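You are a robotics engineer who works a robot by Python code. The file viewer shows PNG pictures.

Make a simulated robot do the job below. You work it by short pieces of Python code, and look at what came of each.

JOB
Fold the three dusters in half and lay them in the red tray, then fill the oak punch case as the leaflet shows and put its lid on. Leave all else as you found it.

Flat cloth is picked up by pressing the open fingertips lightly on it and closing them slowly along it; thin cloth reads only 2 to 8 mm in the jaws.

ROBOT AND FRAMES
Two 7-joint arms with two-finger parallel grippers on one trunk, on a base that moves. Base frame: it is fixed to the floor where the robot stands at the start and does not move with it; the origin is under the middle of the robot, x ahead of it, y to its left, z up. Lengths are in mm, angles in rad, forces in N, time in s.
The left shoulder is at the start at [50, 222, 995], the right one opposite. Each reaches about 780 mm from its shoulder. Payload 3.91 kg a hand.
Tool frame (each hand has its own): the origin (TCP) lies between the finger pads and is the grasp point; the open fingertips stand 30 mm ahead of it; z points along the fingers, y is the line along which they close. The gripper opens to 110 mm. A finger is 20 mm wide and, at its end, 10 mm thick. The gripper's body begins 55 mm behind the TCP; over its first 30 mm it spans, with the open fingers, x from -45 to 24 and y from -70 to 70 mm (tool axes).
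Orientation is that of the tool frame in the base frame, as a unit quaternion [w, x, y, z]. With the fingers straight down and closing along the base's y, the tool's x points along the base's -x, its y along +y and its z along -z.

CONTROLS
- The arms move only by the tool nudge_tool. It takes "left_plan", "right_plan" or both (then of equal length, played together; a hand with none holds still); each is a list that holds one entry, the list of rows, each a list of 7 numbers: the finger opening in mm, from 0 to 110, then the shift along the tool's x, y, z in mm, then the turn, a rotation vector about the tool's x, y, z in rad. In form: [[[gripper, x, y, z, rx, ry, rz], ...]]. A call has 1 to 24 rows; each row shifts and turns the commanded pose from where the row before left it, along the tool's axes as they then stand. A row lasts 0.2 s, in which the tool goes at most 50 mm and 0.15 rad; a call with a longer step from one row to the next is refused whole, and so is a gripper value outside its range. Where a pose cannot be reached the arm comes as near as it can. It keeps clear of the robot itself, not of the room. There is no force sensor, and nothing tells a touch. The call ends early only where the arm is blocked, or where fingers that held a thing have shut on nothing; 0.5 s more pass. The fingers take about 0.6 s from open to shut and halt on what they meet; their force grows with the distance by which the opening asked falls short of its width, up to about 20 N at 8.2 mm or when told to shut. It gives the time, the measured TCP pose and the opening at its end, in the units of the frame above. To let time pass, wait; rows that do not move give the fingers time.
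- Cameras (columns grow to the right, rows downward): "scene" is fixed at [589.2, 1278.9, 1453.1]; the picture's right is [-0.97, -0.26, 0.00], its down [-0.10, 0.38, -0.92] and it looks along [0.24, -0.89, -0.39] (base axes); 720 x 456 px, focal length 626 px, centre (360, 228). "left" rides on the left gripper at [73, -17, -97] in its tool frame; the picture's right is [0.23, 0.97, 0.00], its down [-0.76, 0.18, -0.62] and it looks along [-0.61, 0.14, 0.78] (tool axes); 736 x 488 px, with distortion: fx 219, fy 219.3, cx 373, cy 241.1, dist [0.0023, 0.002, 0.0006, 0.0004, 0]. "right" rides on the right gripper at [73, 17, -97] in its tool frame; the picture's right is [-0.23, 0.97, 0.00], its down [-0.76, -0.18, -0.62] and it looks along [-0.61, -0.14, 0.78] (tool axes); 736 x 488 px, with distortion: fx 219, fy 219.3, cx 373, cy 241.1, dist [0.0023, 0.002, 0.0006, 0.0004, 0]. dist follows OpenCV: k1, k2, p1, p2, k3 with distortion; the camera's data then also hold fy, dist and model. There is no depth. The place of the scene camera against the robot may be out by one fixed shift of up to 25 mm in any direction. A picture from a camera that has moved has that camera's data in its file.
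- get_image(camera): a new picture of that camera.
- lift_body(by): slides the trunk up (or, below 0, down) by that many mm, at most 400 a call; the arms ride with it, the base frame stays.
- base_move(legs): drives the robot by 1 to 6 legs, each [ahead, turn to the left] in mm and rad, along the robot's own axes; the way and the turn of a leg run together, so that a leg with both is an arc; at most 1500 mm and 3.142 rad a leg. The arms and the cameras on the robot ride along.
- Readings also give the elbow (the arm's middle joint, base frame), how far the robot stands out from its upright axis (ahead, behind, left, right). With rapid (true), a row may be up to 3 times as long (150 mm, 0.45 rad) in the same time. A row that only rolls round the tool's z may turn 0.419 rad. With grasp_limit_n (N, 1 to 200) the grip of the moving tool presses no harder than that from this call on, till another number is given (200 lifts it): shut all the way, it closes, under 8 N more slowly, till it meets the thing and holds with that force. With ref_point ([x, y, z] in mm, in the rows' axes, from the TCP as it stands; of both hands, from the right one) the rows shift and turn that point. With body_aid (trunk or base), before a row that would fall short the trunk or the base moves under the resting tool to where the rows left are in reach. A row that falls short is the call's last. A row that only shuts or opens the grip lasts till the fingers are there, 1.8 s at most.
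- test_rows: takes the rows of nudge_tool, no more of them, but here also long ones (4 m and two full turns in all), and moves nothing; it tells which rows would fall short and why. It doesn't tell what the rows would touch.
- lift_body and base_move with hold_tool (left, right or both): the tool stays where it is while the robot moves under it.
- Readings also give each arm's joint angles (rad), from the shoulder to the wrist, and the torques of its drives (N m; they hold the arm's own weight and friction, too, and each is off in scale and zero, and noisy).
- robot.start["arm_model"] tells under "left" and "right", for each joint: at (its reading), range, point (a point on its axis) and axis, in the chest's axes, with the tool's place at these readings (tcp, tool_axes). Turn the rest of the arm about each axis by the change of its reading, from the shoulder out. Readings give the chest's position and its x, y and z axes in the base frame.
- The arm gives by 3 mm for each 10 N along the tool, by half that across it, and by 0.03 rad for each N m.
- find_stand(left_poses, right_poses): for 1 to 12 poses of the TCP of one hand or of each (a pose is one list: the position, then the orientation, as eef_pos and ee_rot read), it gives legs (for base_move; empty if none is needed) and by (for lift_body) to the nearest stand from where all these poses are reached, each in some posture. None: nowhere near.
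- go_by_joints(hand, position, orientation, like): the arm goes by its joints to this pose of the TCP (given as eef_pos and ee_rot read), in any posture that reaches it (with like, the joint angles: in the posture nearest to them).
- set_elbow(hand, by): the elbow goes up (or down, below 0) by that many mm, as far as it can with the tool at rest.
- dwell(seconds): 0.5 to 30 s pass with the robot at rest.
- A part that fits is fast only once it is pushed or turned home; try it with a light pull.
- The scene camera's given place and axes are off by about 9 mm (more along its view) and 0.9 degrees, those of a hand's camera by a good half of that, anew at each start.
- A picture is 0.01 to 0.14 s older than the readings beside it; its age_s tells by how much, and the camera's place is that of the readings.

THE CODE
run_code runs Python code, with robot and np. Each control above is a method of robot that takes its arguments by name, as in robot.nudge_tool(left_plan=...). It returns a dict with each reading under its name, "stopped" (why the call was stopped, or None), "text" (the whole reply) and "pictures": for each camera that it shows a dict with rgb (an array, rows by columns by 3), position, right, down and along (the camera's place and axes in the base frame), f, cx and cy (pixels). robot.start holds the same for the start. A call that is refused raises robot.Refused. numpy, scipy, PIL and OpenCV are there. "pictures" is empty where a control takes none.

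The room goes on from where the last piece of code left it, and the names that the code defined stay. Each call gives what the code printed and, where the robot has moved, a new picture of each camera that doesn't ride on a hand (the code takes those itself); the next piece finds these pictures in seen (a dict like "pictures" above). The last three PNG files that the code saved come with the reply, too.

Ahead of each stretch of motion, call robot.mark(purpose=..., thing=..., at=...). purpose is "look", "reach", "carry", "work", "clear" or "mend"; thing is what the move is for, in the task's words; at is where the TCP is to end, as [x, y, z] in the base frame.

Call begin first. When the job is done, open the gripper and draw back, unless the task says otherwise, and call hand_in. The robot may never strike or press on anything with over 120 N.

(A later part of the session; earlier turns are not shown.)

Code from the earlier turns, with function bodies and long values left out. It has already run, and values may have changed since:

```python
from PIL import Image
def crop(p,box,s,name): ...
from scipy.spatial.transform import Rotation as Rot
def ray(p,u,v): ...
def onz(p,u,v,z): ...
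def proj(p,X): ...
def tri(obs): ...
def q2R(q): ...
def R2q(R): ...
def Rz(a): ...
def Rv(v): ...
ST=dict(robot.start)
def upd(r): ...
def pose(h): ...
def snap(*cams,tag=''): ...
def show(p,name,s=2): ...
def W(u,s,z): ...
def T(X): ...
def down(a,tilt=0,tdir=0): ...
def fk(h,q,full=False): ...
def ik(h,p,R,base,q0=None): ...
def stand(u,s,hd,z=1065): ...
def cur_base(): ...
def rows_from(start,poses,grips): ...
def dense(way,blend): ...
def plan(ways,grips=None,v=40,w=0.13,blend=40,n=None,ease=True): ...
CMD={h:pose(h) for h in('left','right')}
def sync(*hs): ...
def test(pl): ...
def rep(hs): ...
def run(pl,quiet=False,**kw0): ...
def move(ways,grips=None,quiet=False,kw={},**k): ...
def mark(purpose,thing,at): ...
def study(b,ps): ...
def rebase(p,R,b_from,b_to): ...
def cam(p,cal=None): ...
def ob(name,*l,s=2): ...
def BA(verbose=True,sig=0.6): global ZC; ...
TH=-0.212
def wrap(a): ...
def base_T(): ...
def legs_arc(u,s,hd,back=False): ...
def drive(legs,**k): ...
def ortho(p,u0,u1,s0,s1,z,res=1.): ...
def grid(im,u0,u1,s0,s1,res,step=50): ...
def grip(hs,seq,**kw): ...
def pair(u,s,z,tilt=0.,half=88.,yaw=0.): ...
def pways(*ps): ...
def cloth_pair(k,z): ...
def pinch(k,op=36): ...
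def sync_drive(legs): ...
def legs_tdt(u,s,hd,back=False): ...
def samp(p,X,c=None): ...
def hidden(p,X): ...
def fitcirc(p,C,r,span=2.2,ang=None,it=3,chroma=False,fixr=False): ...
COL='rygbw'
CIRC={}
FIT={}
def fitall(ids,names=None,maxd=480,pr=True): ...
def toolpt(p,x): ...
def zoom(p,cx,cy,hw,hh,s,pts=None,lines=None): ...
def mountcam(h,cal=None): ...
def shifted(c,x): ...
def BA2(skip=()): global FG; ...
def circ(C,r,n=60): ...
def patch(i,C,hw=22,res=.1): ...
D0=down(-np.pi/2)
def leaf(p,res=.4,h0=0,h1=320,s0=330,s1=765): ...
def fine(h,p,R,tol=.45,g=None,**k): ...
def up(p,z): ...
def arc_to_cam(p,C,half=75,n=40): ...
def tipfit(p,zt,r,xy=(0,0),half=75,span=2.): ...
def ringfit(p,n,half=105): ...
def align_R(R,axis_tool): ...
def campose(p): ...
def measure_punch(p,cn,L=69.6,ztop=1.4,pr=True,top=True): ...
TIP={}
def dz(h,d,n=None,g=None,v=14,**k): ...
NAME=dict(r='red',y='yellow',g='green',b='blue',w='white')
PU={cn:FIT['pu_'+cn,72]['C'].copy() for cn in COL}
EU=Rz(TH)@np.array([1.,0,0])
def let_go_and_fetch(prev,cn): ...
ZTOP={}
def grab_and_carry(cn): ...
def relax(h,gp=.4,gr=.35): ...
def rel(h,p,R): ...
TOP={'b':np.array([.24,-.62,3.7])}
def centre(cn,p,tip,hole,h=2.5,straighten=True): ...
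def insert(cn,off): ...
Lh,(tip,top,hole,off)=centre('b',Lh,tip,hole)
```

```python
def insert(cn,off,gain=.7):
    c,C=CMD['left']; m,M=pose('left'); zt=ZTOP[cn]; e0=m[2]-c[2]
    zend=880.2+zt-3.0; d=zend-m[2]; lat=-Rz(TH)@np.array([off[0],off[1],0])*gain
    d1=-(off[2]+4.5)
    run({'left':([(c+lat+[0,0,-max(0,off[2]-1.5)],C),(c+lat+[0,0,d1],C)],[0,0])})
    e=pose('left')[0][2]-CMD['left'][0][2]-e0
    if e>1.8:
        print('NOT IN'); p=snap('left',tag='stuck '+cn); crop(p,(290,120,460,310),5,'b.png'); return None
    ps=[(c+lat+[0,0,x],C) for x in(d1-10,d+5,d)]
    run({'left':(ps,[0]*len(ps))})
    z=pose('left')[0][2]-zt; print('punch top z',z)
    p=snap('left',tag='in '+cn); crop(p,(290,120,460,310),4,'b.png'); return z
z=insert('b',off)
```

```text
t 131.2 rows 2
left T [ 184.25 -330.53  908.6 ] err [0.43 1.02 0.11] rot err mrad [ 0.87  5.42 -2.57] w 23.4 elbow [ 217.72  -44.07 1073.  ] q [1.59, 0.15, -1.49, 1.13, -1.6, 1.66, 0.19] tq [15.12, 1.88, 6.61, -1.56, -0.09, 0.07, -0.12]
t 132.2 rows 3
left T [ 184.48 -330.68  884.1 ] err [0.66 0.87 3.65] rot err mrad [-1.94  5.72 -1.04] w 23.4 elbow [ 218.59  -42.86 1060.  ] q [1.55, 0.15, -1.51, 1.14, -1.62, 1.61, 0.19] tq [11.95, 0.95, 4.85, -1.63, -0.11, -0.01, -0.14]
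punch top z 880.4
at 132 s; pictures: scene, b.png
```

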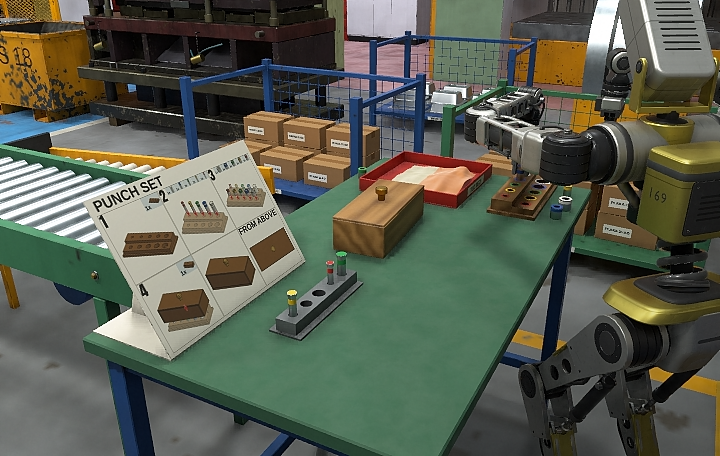

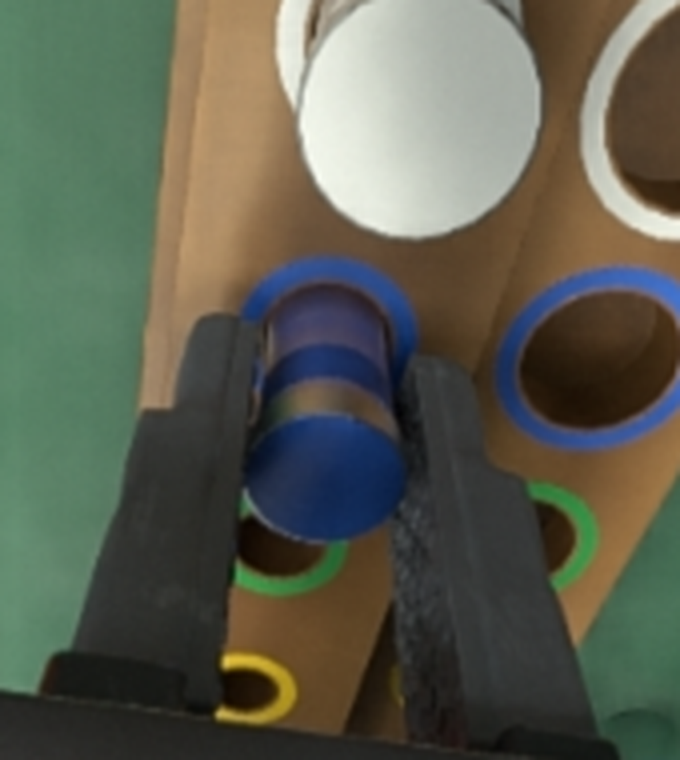

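```python
def grab_and_carry(cn):
    k=COL.index(cn)
    grip(['left'],[0]); assert abs(ST['left_gripper_width']-(15+3*k))<1.6
    relax('left',.5,.25); p0,R0=CMD['left']; ZTOP[cn]=zt=pose('left')[0][2]-875.4
    p=snap('left',tag='grip '+cn); f=fitcirc(p,up(PU[cn],875.4),7.45+1.5*k,span=1.6,fixr=True); o=(f['C']-p['tp'])@p['tR']; print('top in tool',o,f['res'])
    TOP[cn]=np.array([o[0],-.5,zt]); TIP[cn]=TOP[cn]+69.6*p['tR'].T@np.array([0,0,-1.])
    H=CIRC['hB_'+cn][0]; Rn=align_R(D0,TIP[cn]-TOP[cn]); hv=H+[0,0,5.5]-Rn@TIP[cn]
    ws={'left':[(up(p0,958),R0),(W(285,min(T(p0)[1]-60,380),972),D0),(W(250,0,972),D0),(up(hv,962),Rn),(hv,Rn)]}
    pl=plan(ws,v=48,blend=36)
    if len(pl['left'][0])>24: pl=plan(ws,n=24,blend=36)
    t=robot.test_rows(left_plan=[rows_from(CMD['left'],*pl['left'])])['text']; assert 'every' in t,t
    mark('carry',NAME[cn]+' punch',up(H,880+zt)); run(pl)
    p=snap('left',tag='hover '+cn)
    return p,measure_punch(p,cn,ztop=zt)
CMD['left']=(CMD['left'][0]+Rz(TH)@np.array([.3,.5,0]),CMD['left'][1])
o=let_go_and_fetch('b','g')
if abs(o[0])<2.5 and abs(o[1]+.45)<1.3:
    Lh,(tip,top,hole,off)=grab_and_carry('g')
```

```text
t 137.1 rows 22
left T [356.92 396.08 876.5 ] err [-1.26  0.36 -0.5 ] rot err mrad [ 0.3   2.81 -0.57] w 39.5 elbow [  71.97  433.97 1085.  ] q [1.44, 2.14, -1.53, 1.56, -1.5, 1.5, -1.37] tq [-1.52, 2.96, 7.68, -1.49, -0.05, 0.15, -0.08]
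punch top in tool [ 0.51 -1.63  1.1 ] 0.15796796141721714
t 137.6 None
left T [357.16 395.92 876.8 ] err [-1.02  0.2  -0.2 ] rot err mrad [ 0.    0.   -0.57] w 20.6 elbow [  71.97  433.97 1085.  ] q [1.44, 2.14, -1.53, 1.56, -1.5, 1.5, -1.37] tq [-1.97, 3.31, 6.67, -1.87, 0.05, 0.25, -0.11]
top in tool [ 0.07 -0.32  1.4 ] 0.16906445804341175
t 141.8 rows 19
left T [ 183.68 -280.83  917.3 ] err [ 0.12 -0.02  0.51] rot err mrad [0.   0.   0.99] w 20.6 elbow [ 247.39   -0.86 1076.  ] q [1.61, 0.32, -1.48, 1.41, -1.55, 1.68, 0.29] tq [14.15, 1.71, 7.94, -1.41, 0.01, 0.09, -0.2]
g tip [-0.52 -0.95 71.  ] res 0.09 top [ 0.16 -0.22  1.4 ] res 0.21 ring [ 184.19 -281.3   840.29] res 0.08 tip-hole [0.43 0.98 6.01]
at 142 s; pictures: scene, a.png
```

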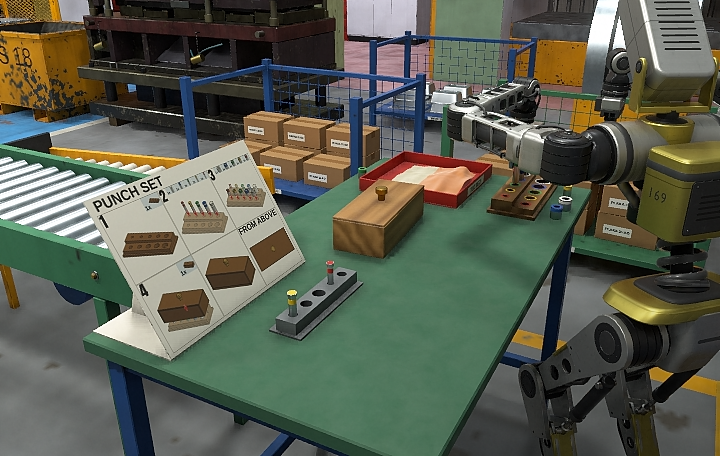

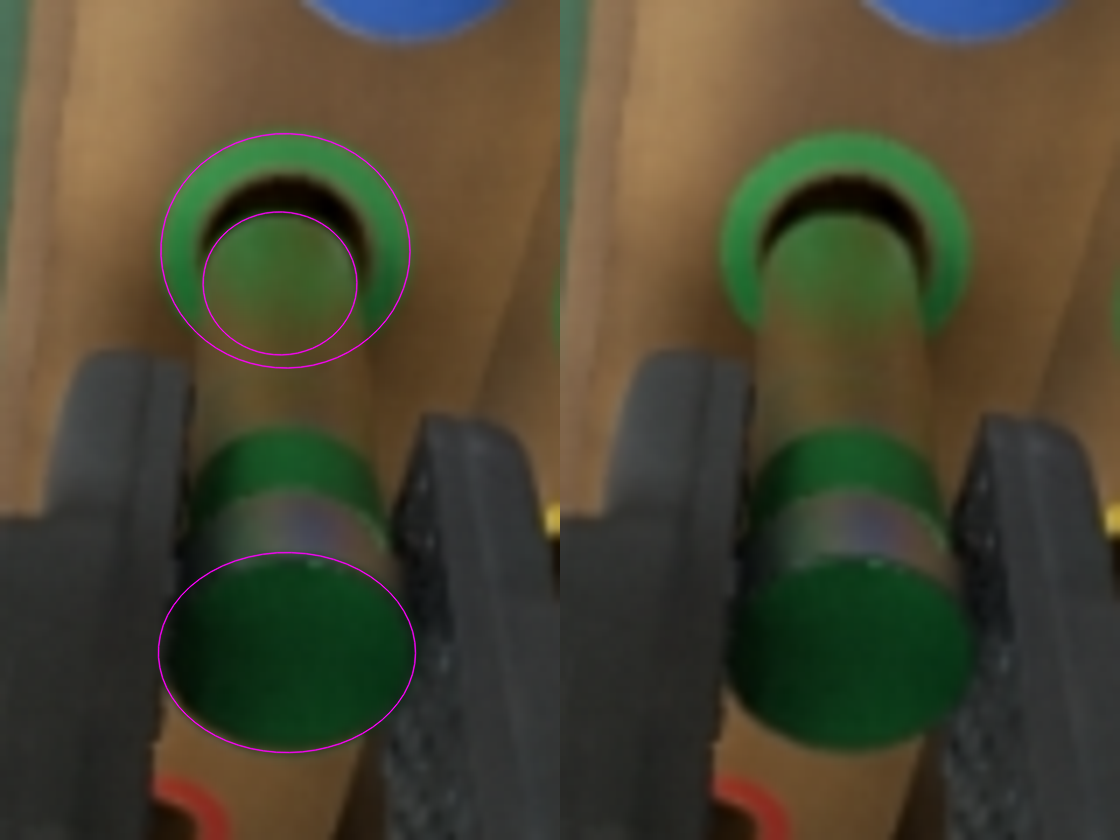

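```python
z=insert('g',off,gain=.9)
```

```text
t 142.5 rows 2
left T [ 183.63 -281.56  906.7 ] err [0.46 0.14 0.42] rot err mrad [ 0.3   2.81 -0.57] w 20.6 elbow [ 247.39   -0.86 1070.  ] q [1.59, 0.32, -1.49, 1.41, -1.57, 1.66, 0.29] tq [14.33, 1.39, 7.87, -1.38, -0.09, 0.04, -0.06]
t 143.4 rows 3
left T [ 183.73 -281.54  881.7 ] err [0.56 0.16 3.61] rot err mrad [-1.26  1.56 -0.57] w 20.6 elbow [ 248.37   -0.65 1058.  ] q [1.54, 0.33, -1.51, 1.41, -1.6, 1.62, 0.29] tq [11.62, 0.97, 5.0, -1.65, 0.01, -0.03, -0.2]
punch top z 880.3000000000001
at 143 s; pictures: scene, b.png
```

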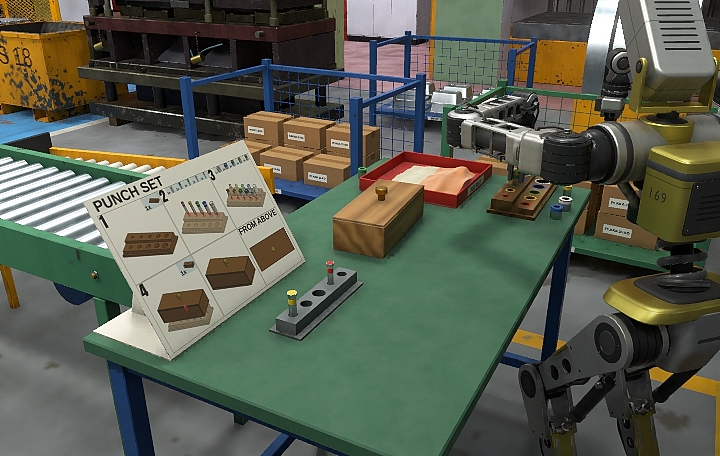

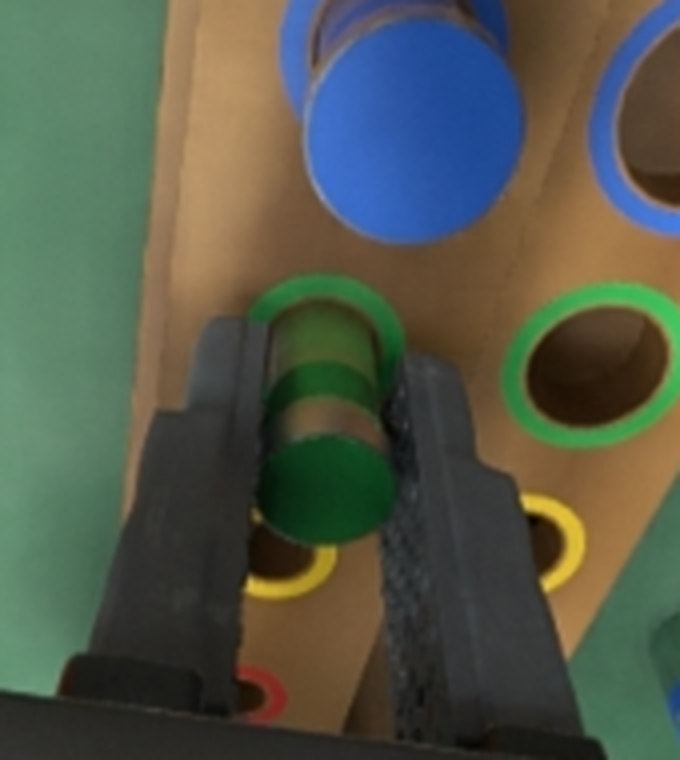

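```python
o=let_go_and_fetch('g','y')
if abs(o[0])<2.5 and abs(o[1]+.45)<1.4:
    Lh,(tip,top,hole,off)=grab_and_carry('y')
```

```text
t 148.6 rows 24
left T [356.05 576.43 877.3 ] err [-1.85  0.63  0.3 ] rot err mrad [-2.81  0.3  -0.57] w 36.4 elbow [ 115.36  417.73 1069.  ] q [1.52, 1.98, -1.57, 0.69, -1.53, 1.56, -2.09] tq [-3.59, 1.23, 4.41, -1.88, 0.07, 0.09, -0.18]
punch top in tool [ 0.39 -2.7   1.9 ] 0.08216218110609752
at 149 s; pictures: scene, a.png
```

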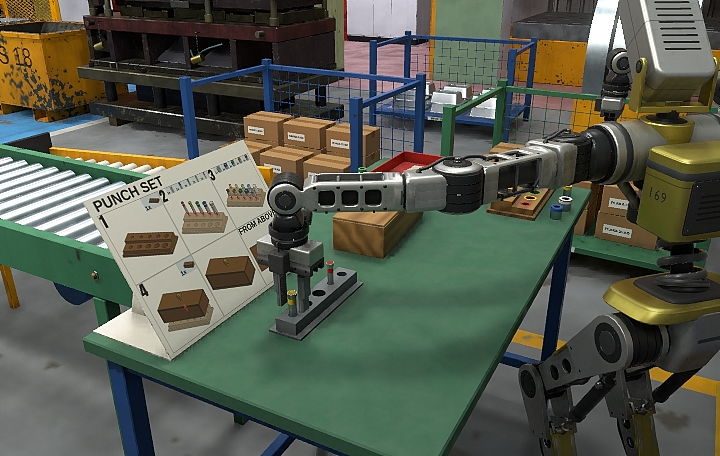

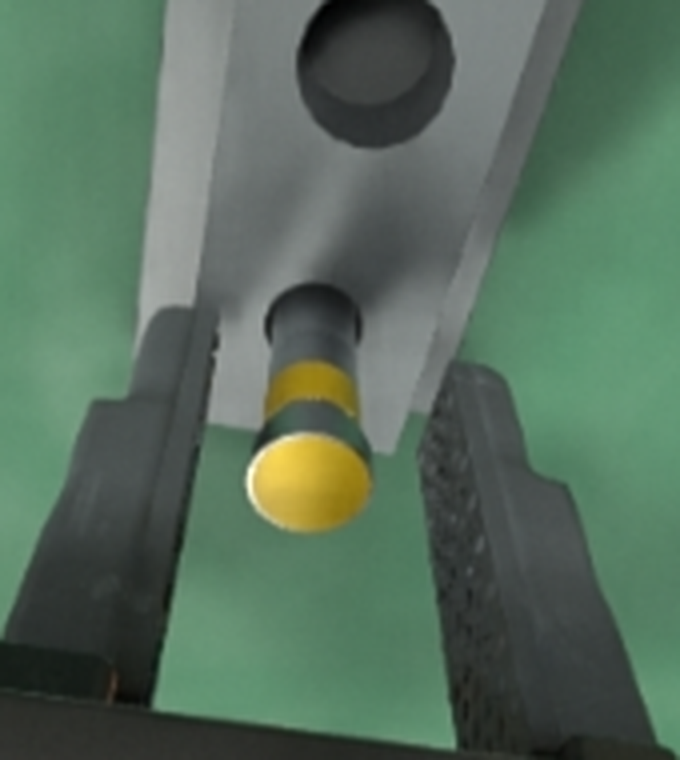

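```python
CMD['left']=(CMD['left'][0]+Rz(TH)@np.array([-1.6,.4,0]),Rv([0,0,.0018])@CMD['left'][1])
c,C=CMD['left']
run({'left':([(c+C@np.array([0,o[1]+.5,0]),C)],[28])})
Lh,(tip,top,hole,off)=grab_and_carry('y')
```

```text
t 149.2 rows 1
left T [359.03 575.43 877.2 ] err [ 0.53 -0.77  0.2 ] rot err mrad [-2.81  0.3  -2.37] w 28.3 elbow [ 118.71  416.41 1069.  ] q [1.52, 1.97, -1.56, 0.67, -1.53, 1.56, -2.09] tq [-4.04, 1.8, 4.26, -1.74, 0.05, 0.16, -0.14]
t 149.8 None
left T [359.13 575.46 877.3 ] err [ 0.63 -0.75  0.3 ] rot err mrad [-2.81  0.3  -2.37] w 17.5 elbow [ 118.71  416.41 1069.  ] q [1.52, 1.97, -1.56, 0.67, -1.53, 1.56, -2.09] tq [-3.43, 2.23, 3.95, -1.38, 0.02, 0.23, -0.12]
top in tool [-0.67 -0.36  1.9 ] 0.17156086818831273
t 154.4 rows 21
left T [ 182.8  -231.62  917.6 ] err [-0.37  0.02  0.27] rot err mrad [ 2.81 -0.3  -0.57] w 17.5 elbow [ 267.96   41.42 1070.  ] q [1.59, 0.48, -1.45, 1.64, -1.54, 1.7, 0.37] tq [13.28, 1.45, 8.26, -1.54, 0.07, 0.15, -0.2]
y tip [-0.99  1.09 71.5 ] res 0.05 top [-0.34 -0.12  1.9 ] res 0.18 ring [ 183.78 -231.29  840.32] res 0.07 tip-hole [-2.07  0.66  5.78]
at 154 s; pictures: scene, a.png
```

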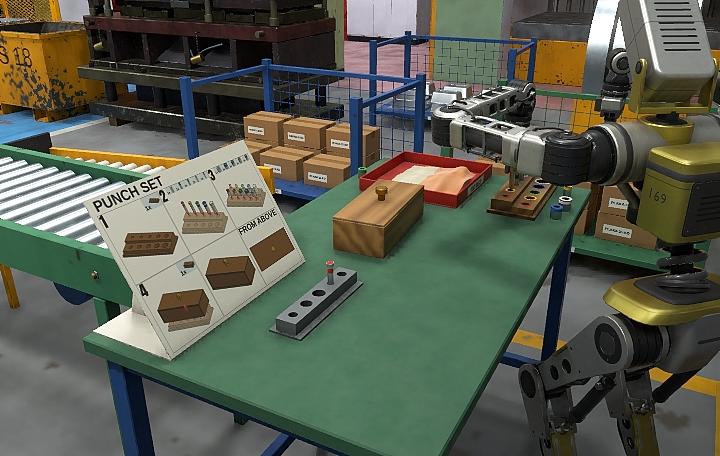

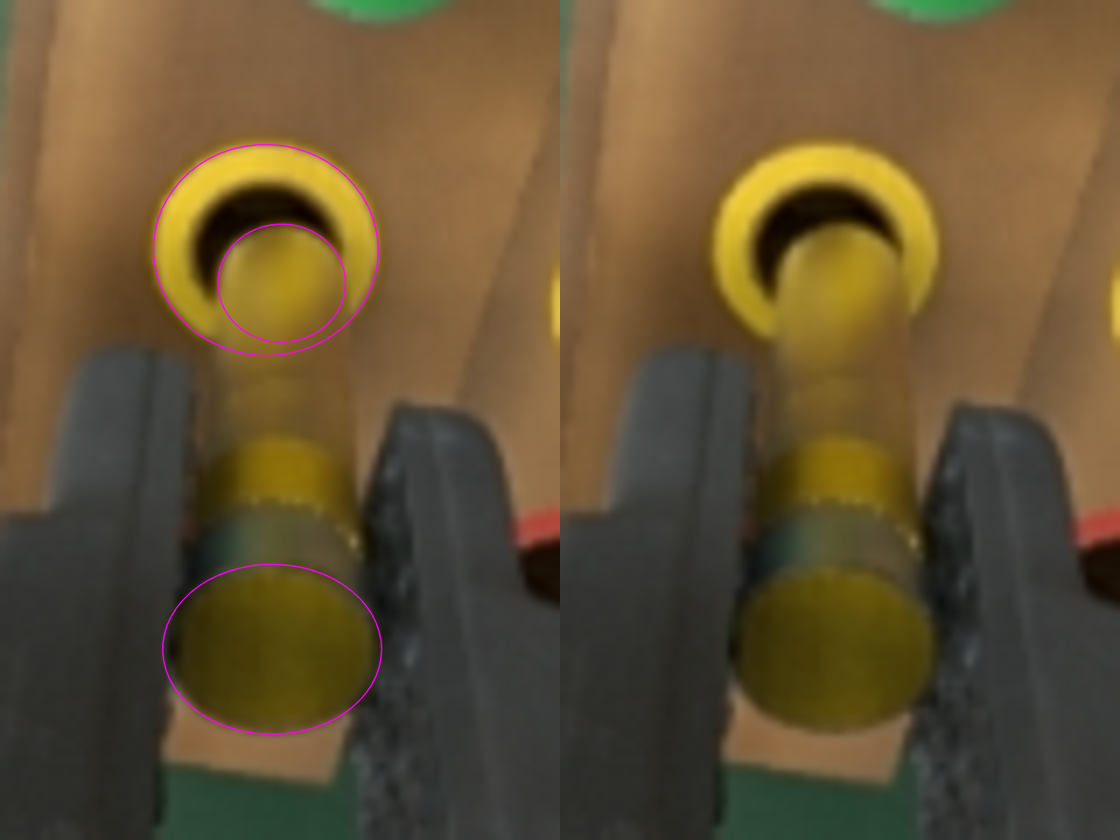

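```python
TOP['y']=np.array([-.5,-.25,1.9])
Lh,(tip,top,hole,off)=centre('y',Lh,tip,hole,h=3)
if np.hypot(*off[:2])<1.2: z=insert('y',off,gain=.8)
```

```text
t 155.1 rows 2
left T [ 183.87 -232.31  915.1 ] err [ 0.01 -0.51  0.54] rot err mrad [ 3.83  3.86 -0.54] w 17.5 elbow [ 268.72   42.6  1070.  ] q [1.59, 0.48, -1.46, 1.65, -1.56, 1.69, 0.38] tq [12.81, 1.64, 7.41, -1.69, -0.05, 0.05, -0.03]
y tip [-1.19  1.3  71.5 ] res 0.04 top [-0.68 -0.31  1.9 ] res 0.21 ring [ 183.66 -231.17  840.32] res 0.05 tip-hole [-0.02 -0.44  3.26]
t 155.8 rows 2
left T [ 183.66 -231.33  906.6 ] err [-0.21  0.11 -0.2 ] rot err mrad [ 2.57  5.42 -0.56] w 17.5 elbow [ 268.51   43.58 1066.  ] q [1.57, 0.49, -1.46, 1.66, -1.57, 1.68, 0.38] tq [12.96, 1.52, 7.53, -1.36, -0.04, 0.07, -0.15]
t 156.7 rows 3
left T [ 183.45 -231.78  882.  ] err [-0.42 -0.34  3.44] rot err mrad [-0.24  5.72 -0.58] w 17.5 elbow [ 269.28   44.77 1053.  ] q [1.53, 0.49, -1.49, 1.67, -1.62, 1.63, 0.38] tq [10.22, 0.66, 4.56, -1.42, -0.1, -0.01, -0.01]
punch top z 880.1
at 157 s; pictures: scene, a.png, b.png
```

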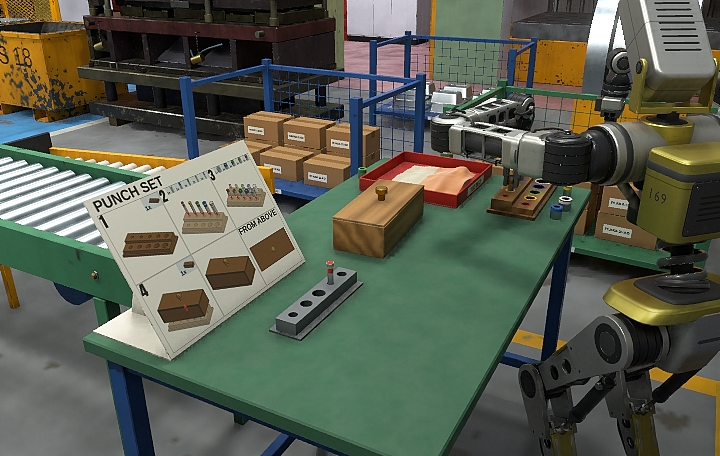

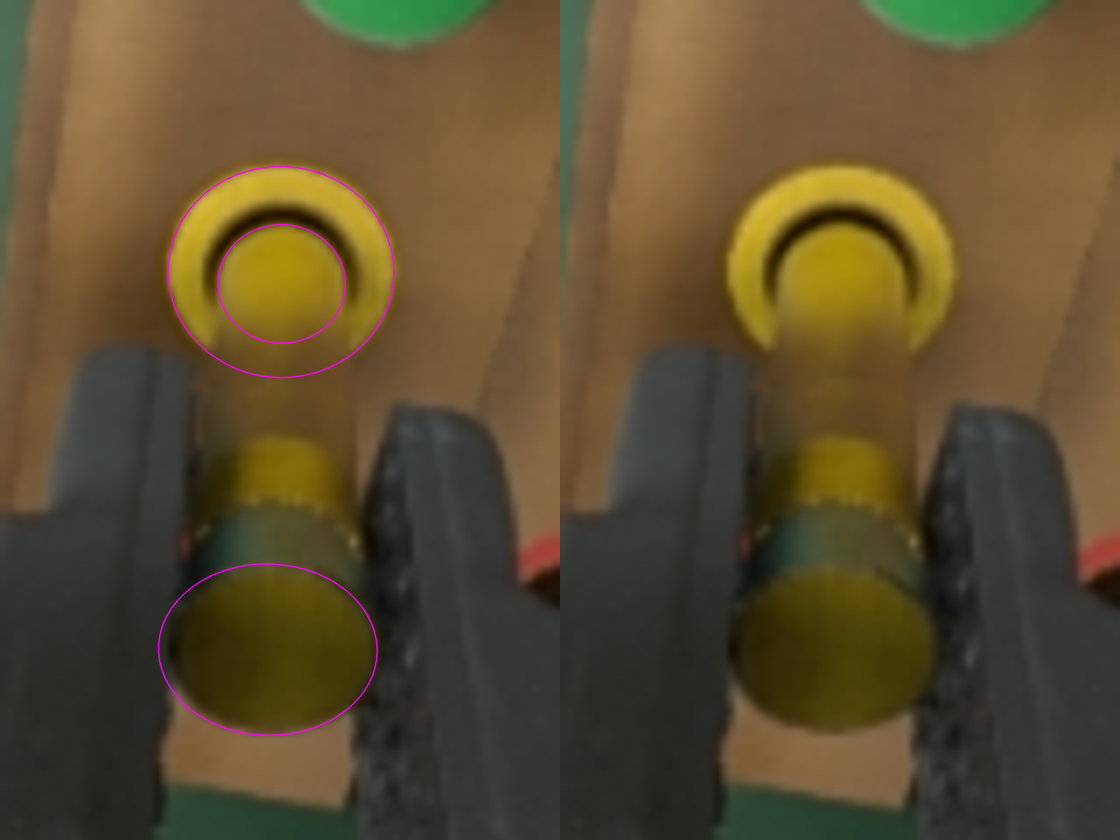

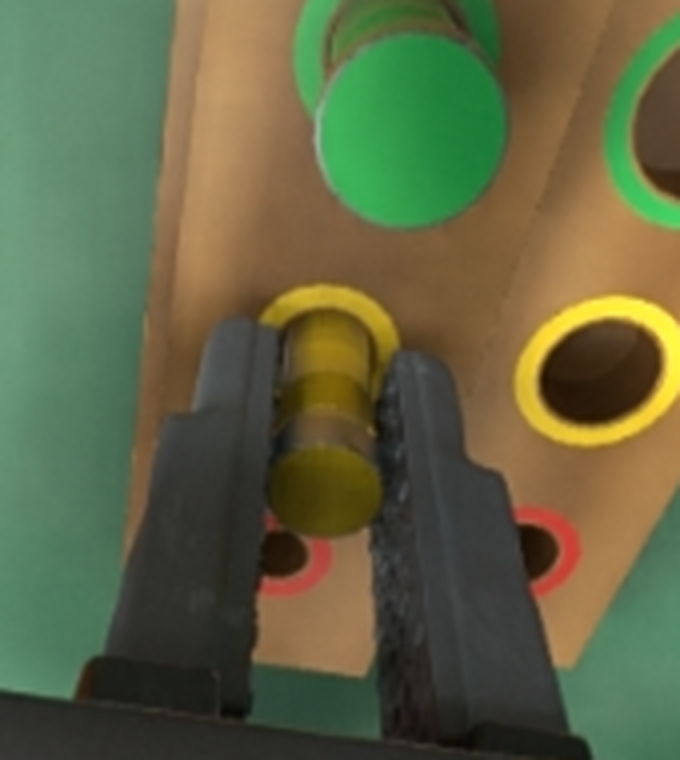

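```python
o=let_go_and_fetch('y','r')
if abs(o[1]+.45)>1.2:
    c,C=CMD['left']; run({'left':([(c+C@np.array([0,.75*(o[1]+.45),0]),C)],[25])})
Lh,(tip,top,hole,off)=grab_and_carry('r')
```

```text
t 161.3 rows 21
left T [357.99 441.01 876.9 ] err [ 0.12  0.41 -0.1 ] rot err mrad [ 1.56  1.26 -3.38] w 34.3 elbow [  69.81  434.52 1079.  ] q [1.47, 2.14, -1.54, 1.41, -1.51, 1.53, -1.52] tq [-2.23, 2.82, 7.43, -1.72, 0.0, 0.04, -0.06]
punch top in tool [-0.2  -0.49  1.5 ] 0.11421725300623997
t 161.9 None
left T [358.01 440.91 877.1 ] err [0.14 0.32 0.1 ] rot err mrad [ 1.56  1.26 -3.38] w 14.3 elbow [  69.81  434.52 1079.  ] q [1.47, 2.14, -1.54, 1.41, -1.51, 1.53, -1.52] tq [-2.59, 2.5, 6.91, -1.82, 0.04, 0.21, -0.11]
top in tool [-0.41  0.55  1.7 ] 0.12731145850337544
t 166.0 rows 18
left T [ 182.85 -181.48  917.5 ] err [0.03 0.01 0.48] rot err mrad [-1.25  1.55 -0.57] w 14.3 elbow [ 281.61   87.31 1069.  ] q [1.58, 0.64, -1.44, 1.85, -1.52, 1.7, 0.42] tq [11.81, 0.84, 7.48, -1.6, 0.04, 0.09, -0.12]
r tip [-0.72 -0.1  71.3 ] res 0.03 top [-0.04 -0.47  1.7 ] res 0.21 ring [ 183.11 -181.19  840.22] res 0.05 tip-hole [-0.36  0.4   5.98]
at 166 s; pictures: scene, a.png
```

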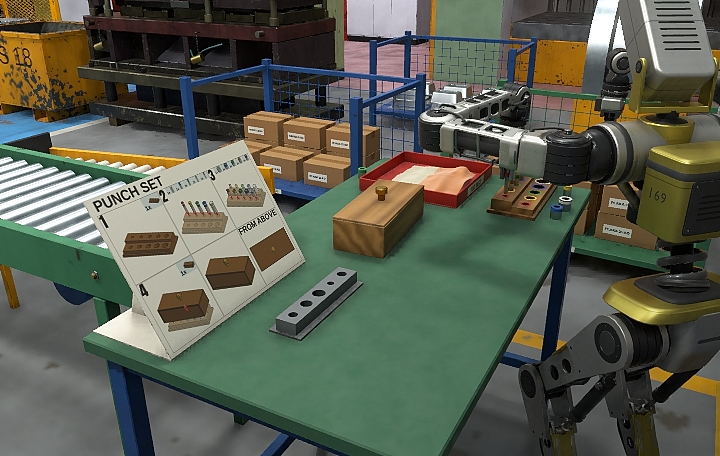

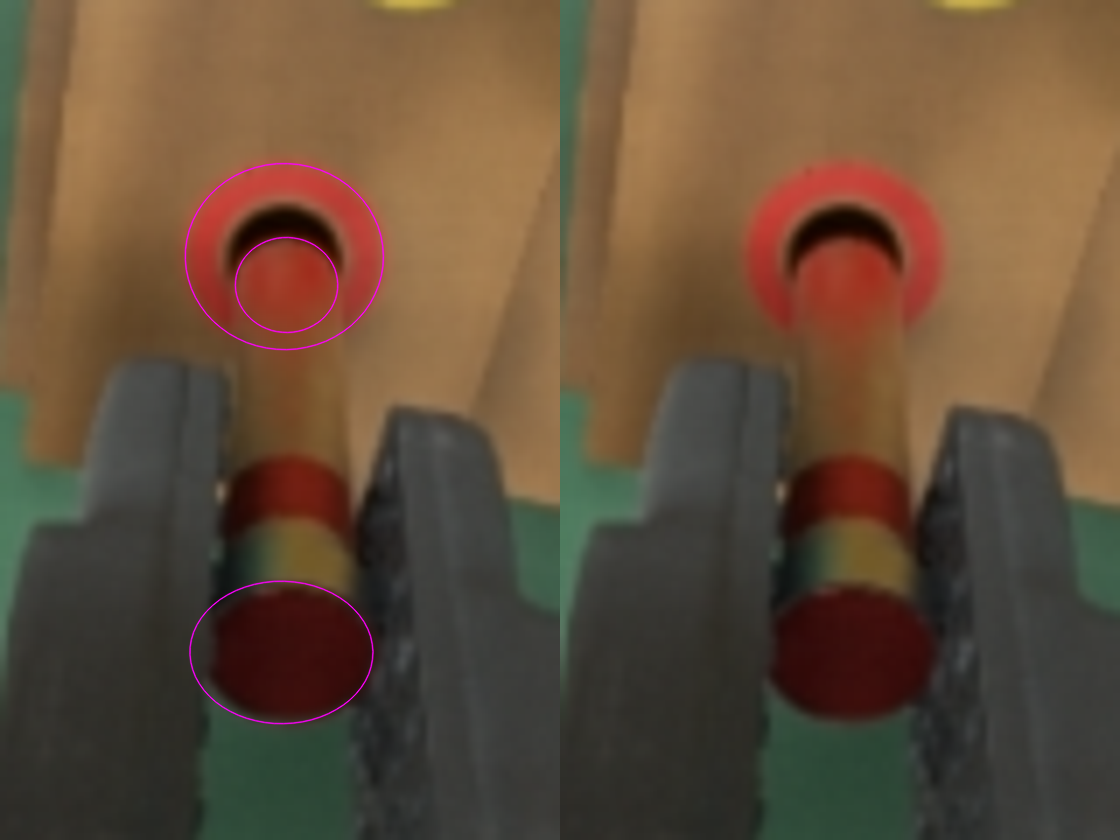

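```python
z=insert('r',off,gain=.7)
```

```text
t 166.8 rows 2
left T [ 182.84 -181.89  906.5 ] err [-0.24 -0.13 -0.04] rot err mrad [ 0.   -0.   -3.38] w 14.3 elbow [ 281.61   87.31 1064.  ] q [1.56, 0.64, -1.45, 1.85, -1.54, 1.68, 0.42] tq [11.83, 1.36, 7.17, -1.53, 0.0, 0.06, -0.12]
t 167.7 rows 3
left T [ 182.94 -181.87  882.  ] err [-0.14 -0.1   3.58] rot err mrad [-4.37 -0.96 -0.57] w 14.3 elbow [ 281.18   89.27 1052.  ] q [1.51, 0.65, -1.48, 1.86, -1.59, 1.64, 0.41] tq [9.61, 1.49, 5.12, -1.71, -0.07, -0.13, -0.16]
punch top z 880.3
at 168 s; pictures: scene, b.png
```

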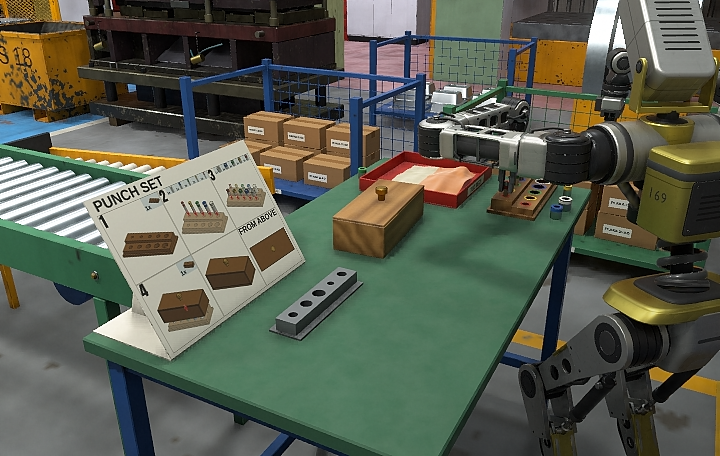

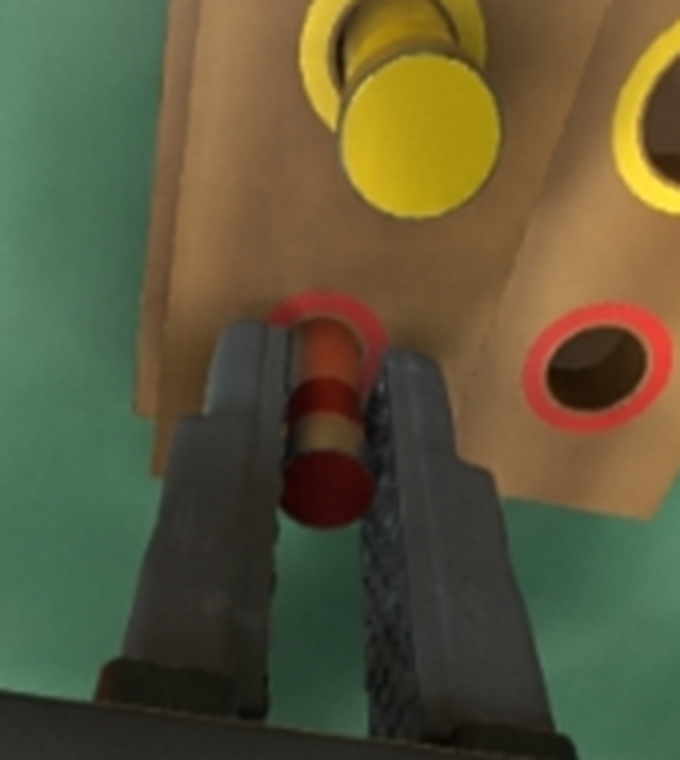

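```python
DR=down(np.pi)
DIE={cn:FIT['die_'+cn,71]['C'].copy() for cn in 'wby'}
p0,R0=CMD['left']; sync('right')
tl=W(527.5,17,940); tr=up(DIE['w'],851)
pl=plan({'left':[(up(p0,945),D0),(W(400,-80,955),D0),(tl,D0)],'right':[(W(-10,-345,960),DR),(up(tr,900),DR),(tr,DR)]},{'left':[31,34,34],'right':52},v=44,blend=35)
pl['left']=([(p0+[0,0,3],R0)]*2+pl['left'][0],[31]*2+pl['left'][1]); pl['right']=([CMD['right']]*2+pl['right'][0],[50]*2+pl['right'][1])
test(pl)
mark('reach','white die',tr)
run(pl)
Ld,Rd=snap('left','right',tag='dies'); print(Ld['id'])
f=fitcirc(Rd,up(DIE['w'],832.2),17); print('white die in tool',(f['C']-Rd['tp'])@Rd['tR'],f['r'],f['res'])
f=fitcirc(Ld,W(527.5,17,832.2),9,span=3); print('red die',T(f['C']),f['r'],f['res']); DIE['r']=f['C']
show(Ld,'a.png',2); show(Rd,'b.png',2)
```

```text
every row is in reach
t 171.0 rows 14
left T [527.94  17.38 939.7 ] err [ 0.44  0.38 -0.3 ] rot err mrad [ 3.11  2.51 -3.38] w 34.3 elbow [ 285.93  167.01 1082.  ] q [1.65, 0.91, -1.43, 0.76, -1.68, 1.75, -0.95] tq [12.14, 0.01, 3.96, -0.77, -0.01, 0.1, -0.03]
right T [  40.69 -256.17  850.4 ] err [ 0.6   0.05 -0.6 ] rot err mrad [-1.78  2.2   5.7 ] w 53.2 elbow [-185.24 -433.58 1055.  ] q [1.54, 0.38, -1.62, 1.9, 1.52, -1.52, 0.73] tq [8.26, 0.19, 4.34, 0.66, -0.08, -0.08, 0.07]
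99
white die in tool [ 0.76  0.21 18.2 ] 16.730547401308954 0.08983421192884045
red die [526.89  16.97 832.2 ] 9.38287380609881 0.05835022954976754
at 171 s; pictures: scene, a.png, b.png
```

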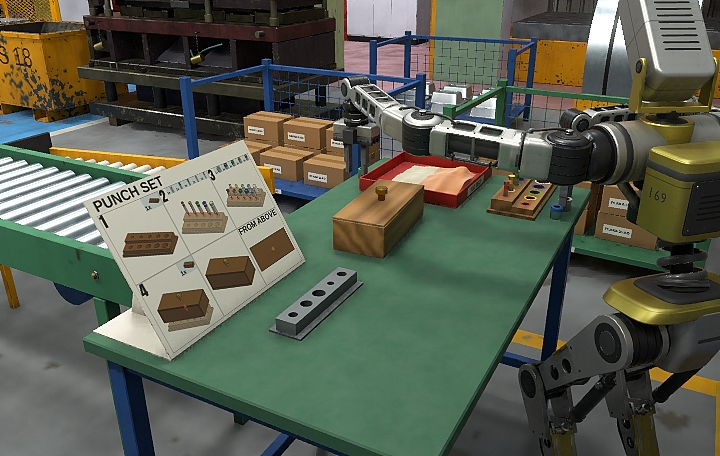

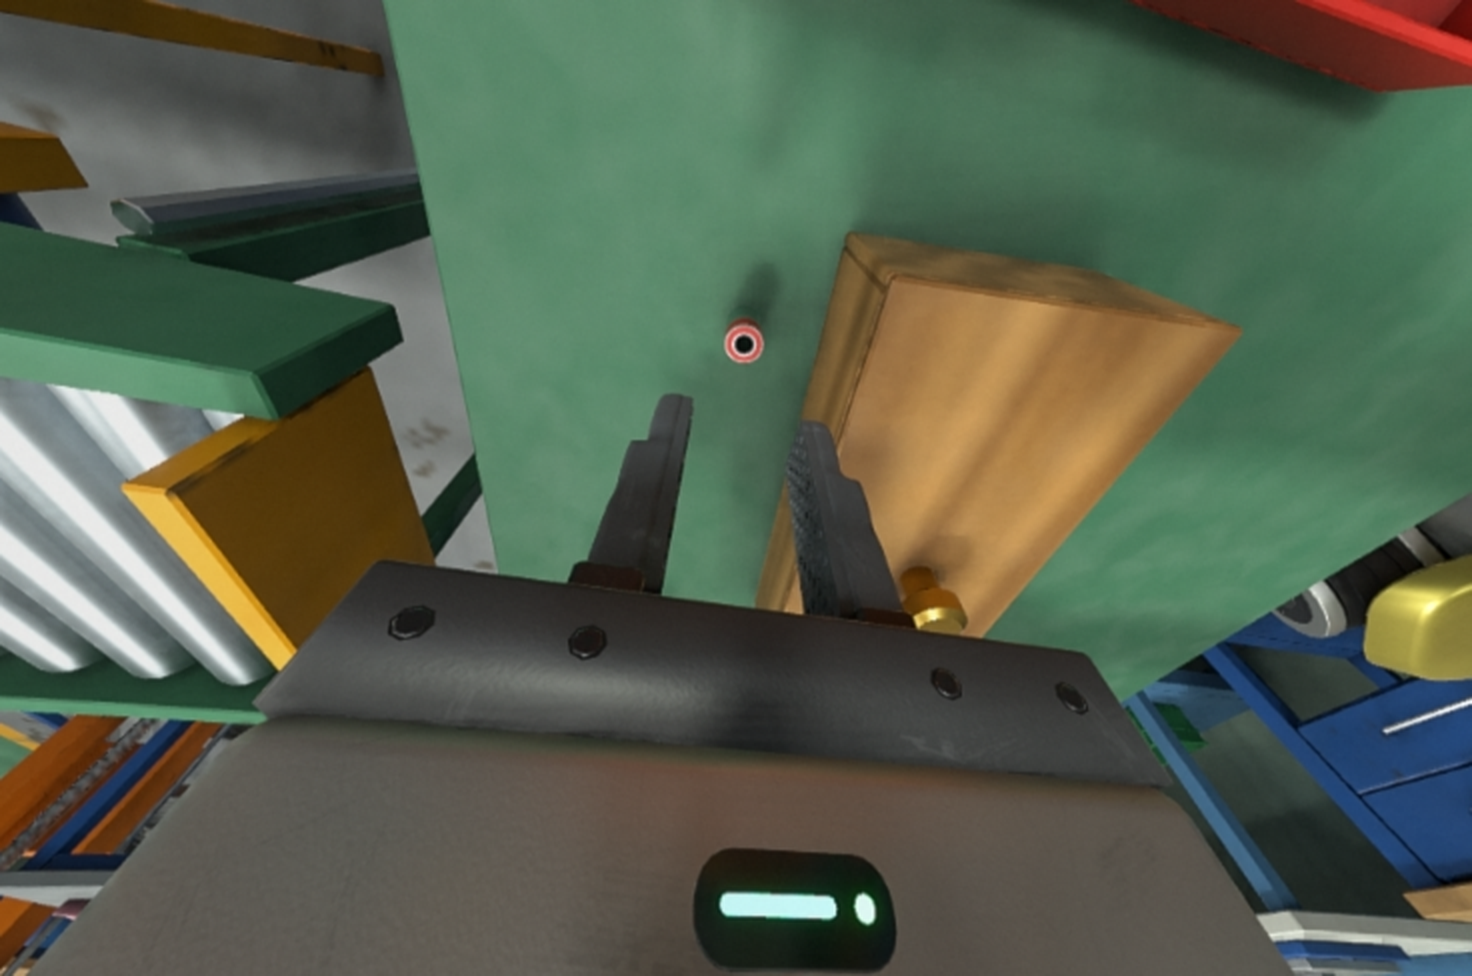

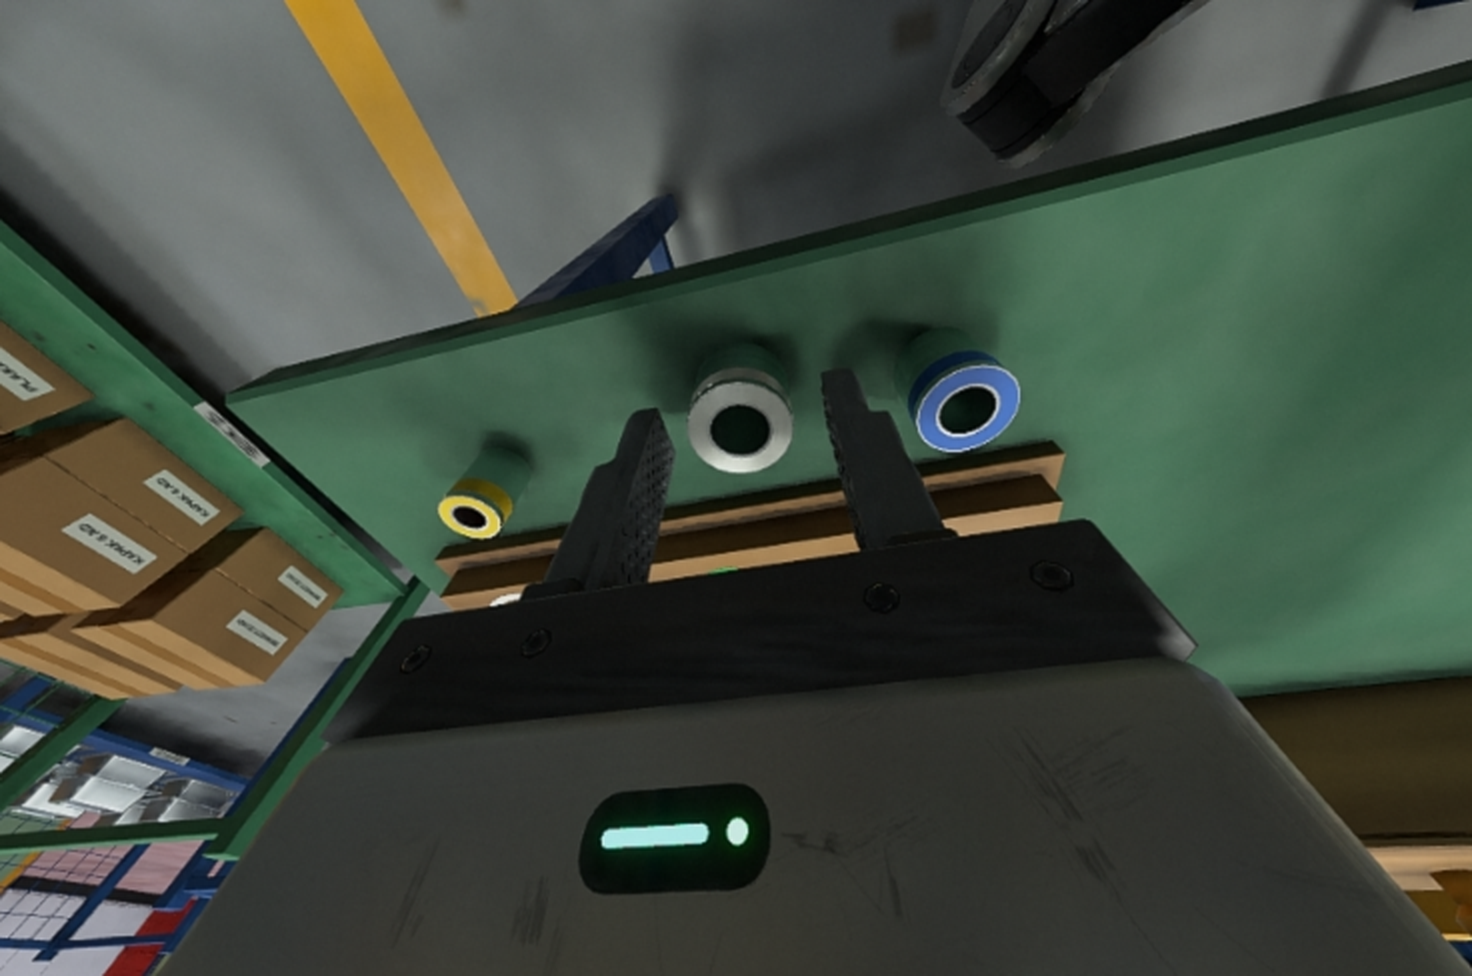

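```python
def measure_die(p,cn,pr=True):
    k=COL.index(cn); r=9+2*k; top=DTOP[cn]; ax=DAX[cn]
    b0=top+32*ax; C=toolpt(p,b0)[0]
    f=fitcirc(p,C,r,span=1.8,ang=arc_to_cam(p,C,70),fixr=True); bot=(f['C']-p['tp'])@p['tR']
    g=ringfit(p,'hF_'+cn,half=95)
    ft=fitcirc(p,toolpt(p,top)[0],r,span=1.4,fixr=True); t_=(ft['C']-p['tp'])@p['tR']
    fi=fitcirc(p,toolpt(p,top)[0],r*.52,span=1.6); ti=(fi['C']-p['tp'])@p['tR']
    off=Rz(TH).T@(f['C']-g['C'])
    if pr: print(cn,'bottom',bot,'res %.2f n %d'%(f['res'],f['n']),'top',t_,'res %.2f'%ft['res'],'bore',ti,'r %.1f res %.2f'%(fi['r'],fi['res']),'ring',T(g['C']),'res %.2f'%g['res'],'bottom-hole',off)
    c=cam(p); uv=proj(c,f['C'])[0]; q=dict(p); q['rgb']=(255*(p['rgb']/255.)**.7).astype(np.uint8)
    im,_=zoom(q,uv[0],uv[1]+10,42,52,8,lines=[proj(c,circ(f['C'],r)),proj(c,circ(g['C'],CIRC['hF_'+cn][1])),proj(c,circ(ft['C'],r)),proj(c,circ(fi['C'],fi['r']))])
    im2,_=zoom(q,uv[0],uv[1]+10,42,52,8); Image.fromarray(np.hstack([im,im2])).save('a.png')
    return bot,ti,g['C'],off
DTOP={}; DAX={}
def grab_die(h,cn):
    k=COL.index(cn)
    grip([h],[0]); assert abs(ST[h+'_gripper_width']-(18+4*k))<1.8
    relax(h,.5,.25)
    p=snap(h,tag='grip die '+cn); fi=fitcirc(p,up(DIE[cn],832.2),(9+2*k)*.52,span=2); ft=fitcirc(p,up(DIE[cn],832.2),9+2*k,span=1.5,fixr=True)
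    DTOP[cn]=(fi['C']-p['tp'])@p['tR']; DAX[cn]=p['tR'].T@np.array([0,0,-1.]); print('die top in tool',DTOP[cn],fi['r'],fi['res'],(ft['C']-p['tp'])@p['tR'],ft['res'])
def carry_die(h,cn,Rt,via=(),zl=42,hov=5.):
    p0,R0=CMD[h]; H=CIRC['hF_'+cn][0]; Rn=align_R(Rt,DAX[cn]); hv=H+[0,0,hov]-Rn@(DTOP[cn]+32*DAX[cn])
    pl=plan({h:[(p0+[0,0,zl],R0)]+list(via)+[(hv+[0,0,max(14,(via[-1][0][2]-hv[2]) if via else 0)],Rn),(hv,Rn)]},v=40,blend=22)
    t=robot.test_rows(**{h+'_plan':[rows_from(CMD[h],*pl[h])]})['text']; assert 'every' in t,t
    mark('carry',NAME[cn]+' die',hv-[0,0,hov+17.5]); run(pl)
    p=snap(h,tag='hover die '+cn); return p,measure_die(p,cn)
grab_die('right','w')
Ph,(bot,ti,hole,off)=carry_die('right','w',DR,zl=50)
```

```text
t 171.7 None
right T [  40.73 -256.36  850.5 ] err [ 0.64 -0.15 -0.5 ] rot err mrad [-3.98  0.42  1.51] w 33.2 elbow [-186.22 -433.79 1055.  ] q [1.54, 0.38, -1.62, 1.9, 1.52, -1.52, 0.73] tq [8.35, 0.02, 4.16, 0.62, 0.05, -0.1, 0.05]
die top in tool [ 0.61  0.67 18.3 ] 9.500432170683887 0.1124574311602684 [ 0.71  0.78 18.3 ] 0.18059774801490747
t 173.7 rows 7
right T [ 129.43 -381.91  882.4 ] err [ 0.02 -0.12 -0.28] rot err mrad [0.21 1.99 1.51] w 33.2 elbow [-157.04 -417.28 1071.  ] q [1.61, 0.27, -1.59, 1.24, 1.61, -1.58, 0.19] tq [10.98, 0.39, 4.4, 0.18, -0.03, 0.01, 0.03]
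w bottom [-0.21  0.82 50.3 ] res 0.09 n 39 top [ 0.38  1.26 18.29] res 0.26 bore [ 0.56  0.89 18.3 ] r 9.5 res 0.13 ring [ 129.6  -380.7   827.38] res 0.08 bottom-hole [-0.05 -0.6   4.73]
at 174 s; pictures: scene, a.png
```

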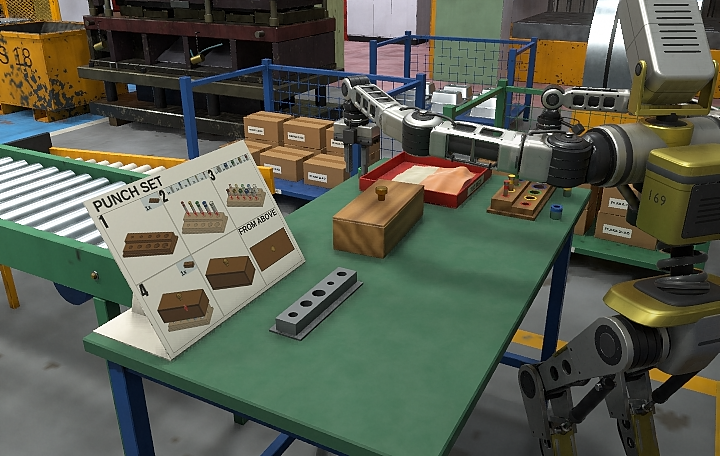

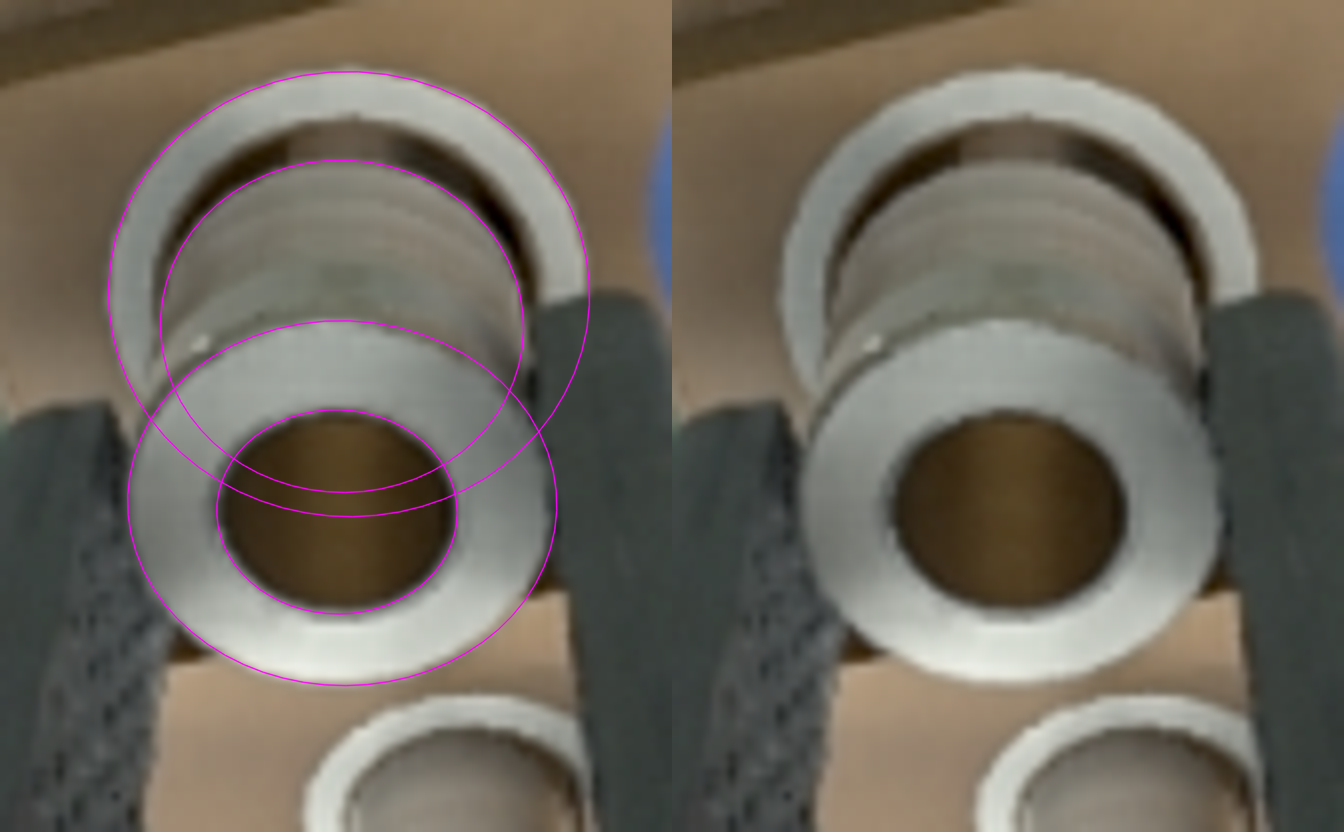

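```python
def insert_die(h,cn,off,gain=.8,give=2.8):
    c,C=CMD[h]; m,M=pose(h); e0=m[2]-c[2]
    ztop=(m+M@DTOP[cn])[2]; d=(842.2-give)-ztop; lat=-Rz(TH)@np.array([off[0],off[1],0])*gain
    d1=-(off[2]+4.)
    run({h:([(c+lat+[0,0,-max(0,off[2]-1.5)],C),(c+lat+[0,0,d1],C)],[0,0])})
    e=pose(h)[0][2]-CMD[h][0][2]-e0
    if e>1.6:
        print('NOT IN'); p=snap(h,tag='stuck die '+cn); crop(p,(290,120,460,310),5,'b.png'); return None
    run({h:([(c+lat+[0,0,x],C) for x in(d+6,d)],[0,0])})
    m,M=pose(h); z=(m+M@DTOP[cn])[2]; print('die top z',z)
    p=snap(h,tag='in die '+cn); crop(p,(290,120,460,310),4,'b.png'); return z
z=insert_die('right','w',off+[-.35,0,0])
```

```text
t 174.6 rows 2
right T [ 129.79 -380.71  873.1 ] err [ 0.06  0.6  -0.85] rot err mrad [0.   0.   1.51] w 33.2 elbow [-156.06 -417.07 1066.  ] q [1.59, 0.27, -1.6, 1.24, 1.59, -1.56, 0.2] tq [11.13, 0.38, 4.34, -0.01, -0.13, 0.05, 0.07]
t 175.2 rows 2
right T [ 129.86 -381.51  860.4 ] err [ 0.13 -0.2   2.43] rot err mrad [0.   0.   1.51] w 33.2 elbow [-156.06 -417.07 1059.  ] q [1.57, 0.27, -1.6, 1.24, 1.58, -1.54, 0.19] tq [9.08, -0.62, 3.37, 0.17, -0.03, 0.19, 0.06]
die top z 842.1
at 175 s; pictures: scene, b.png
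```

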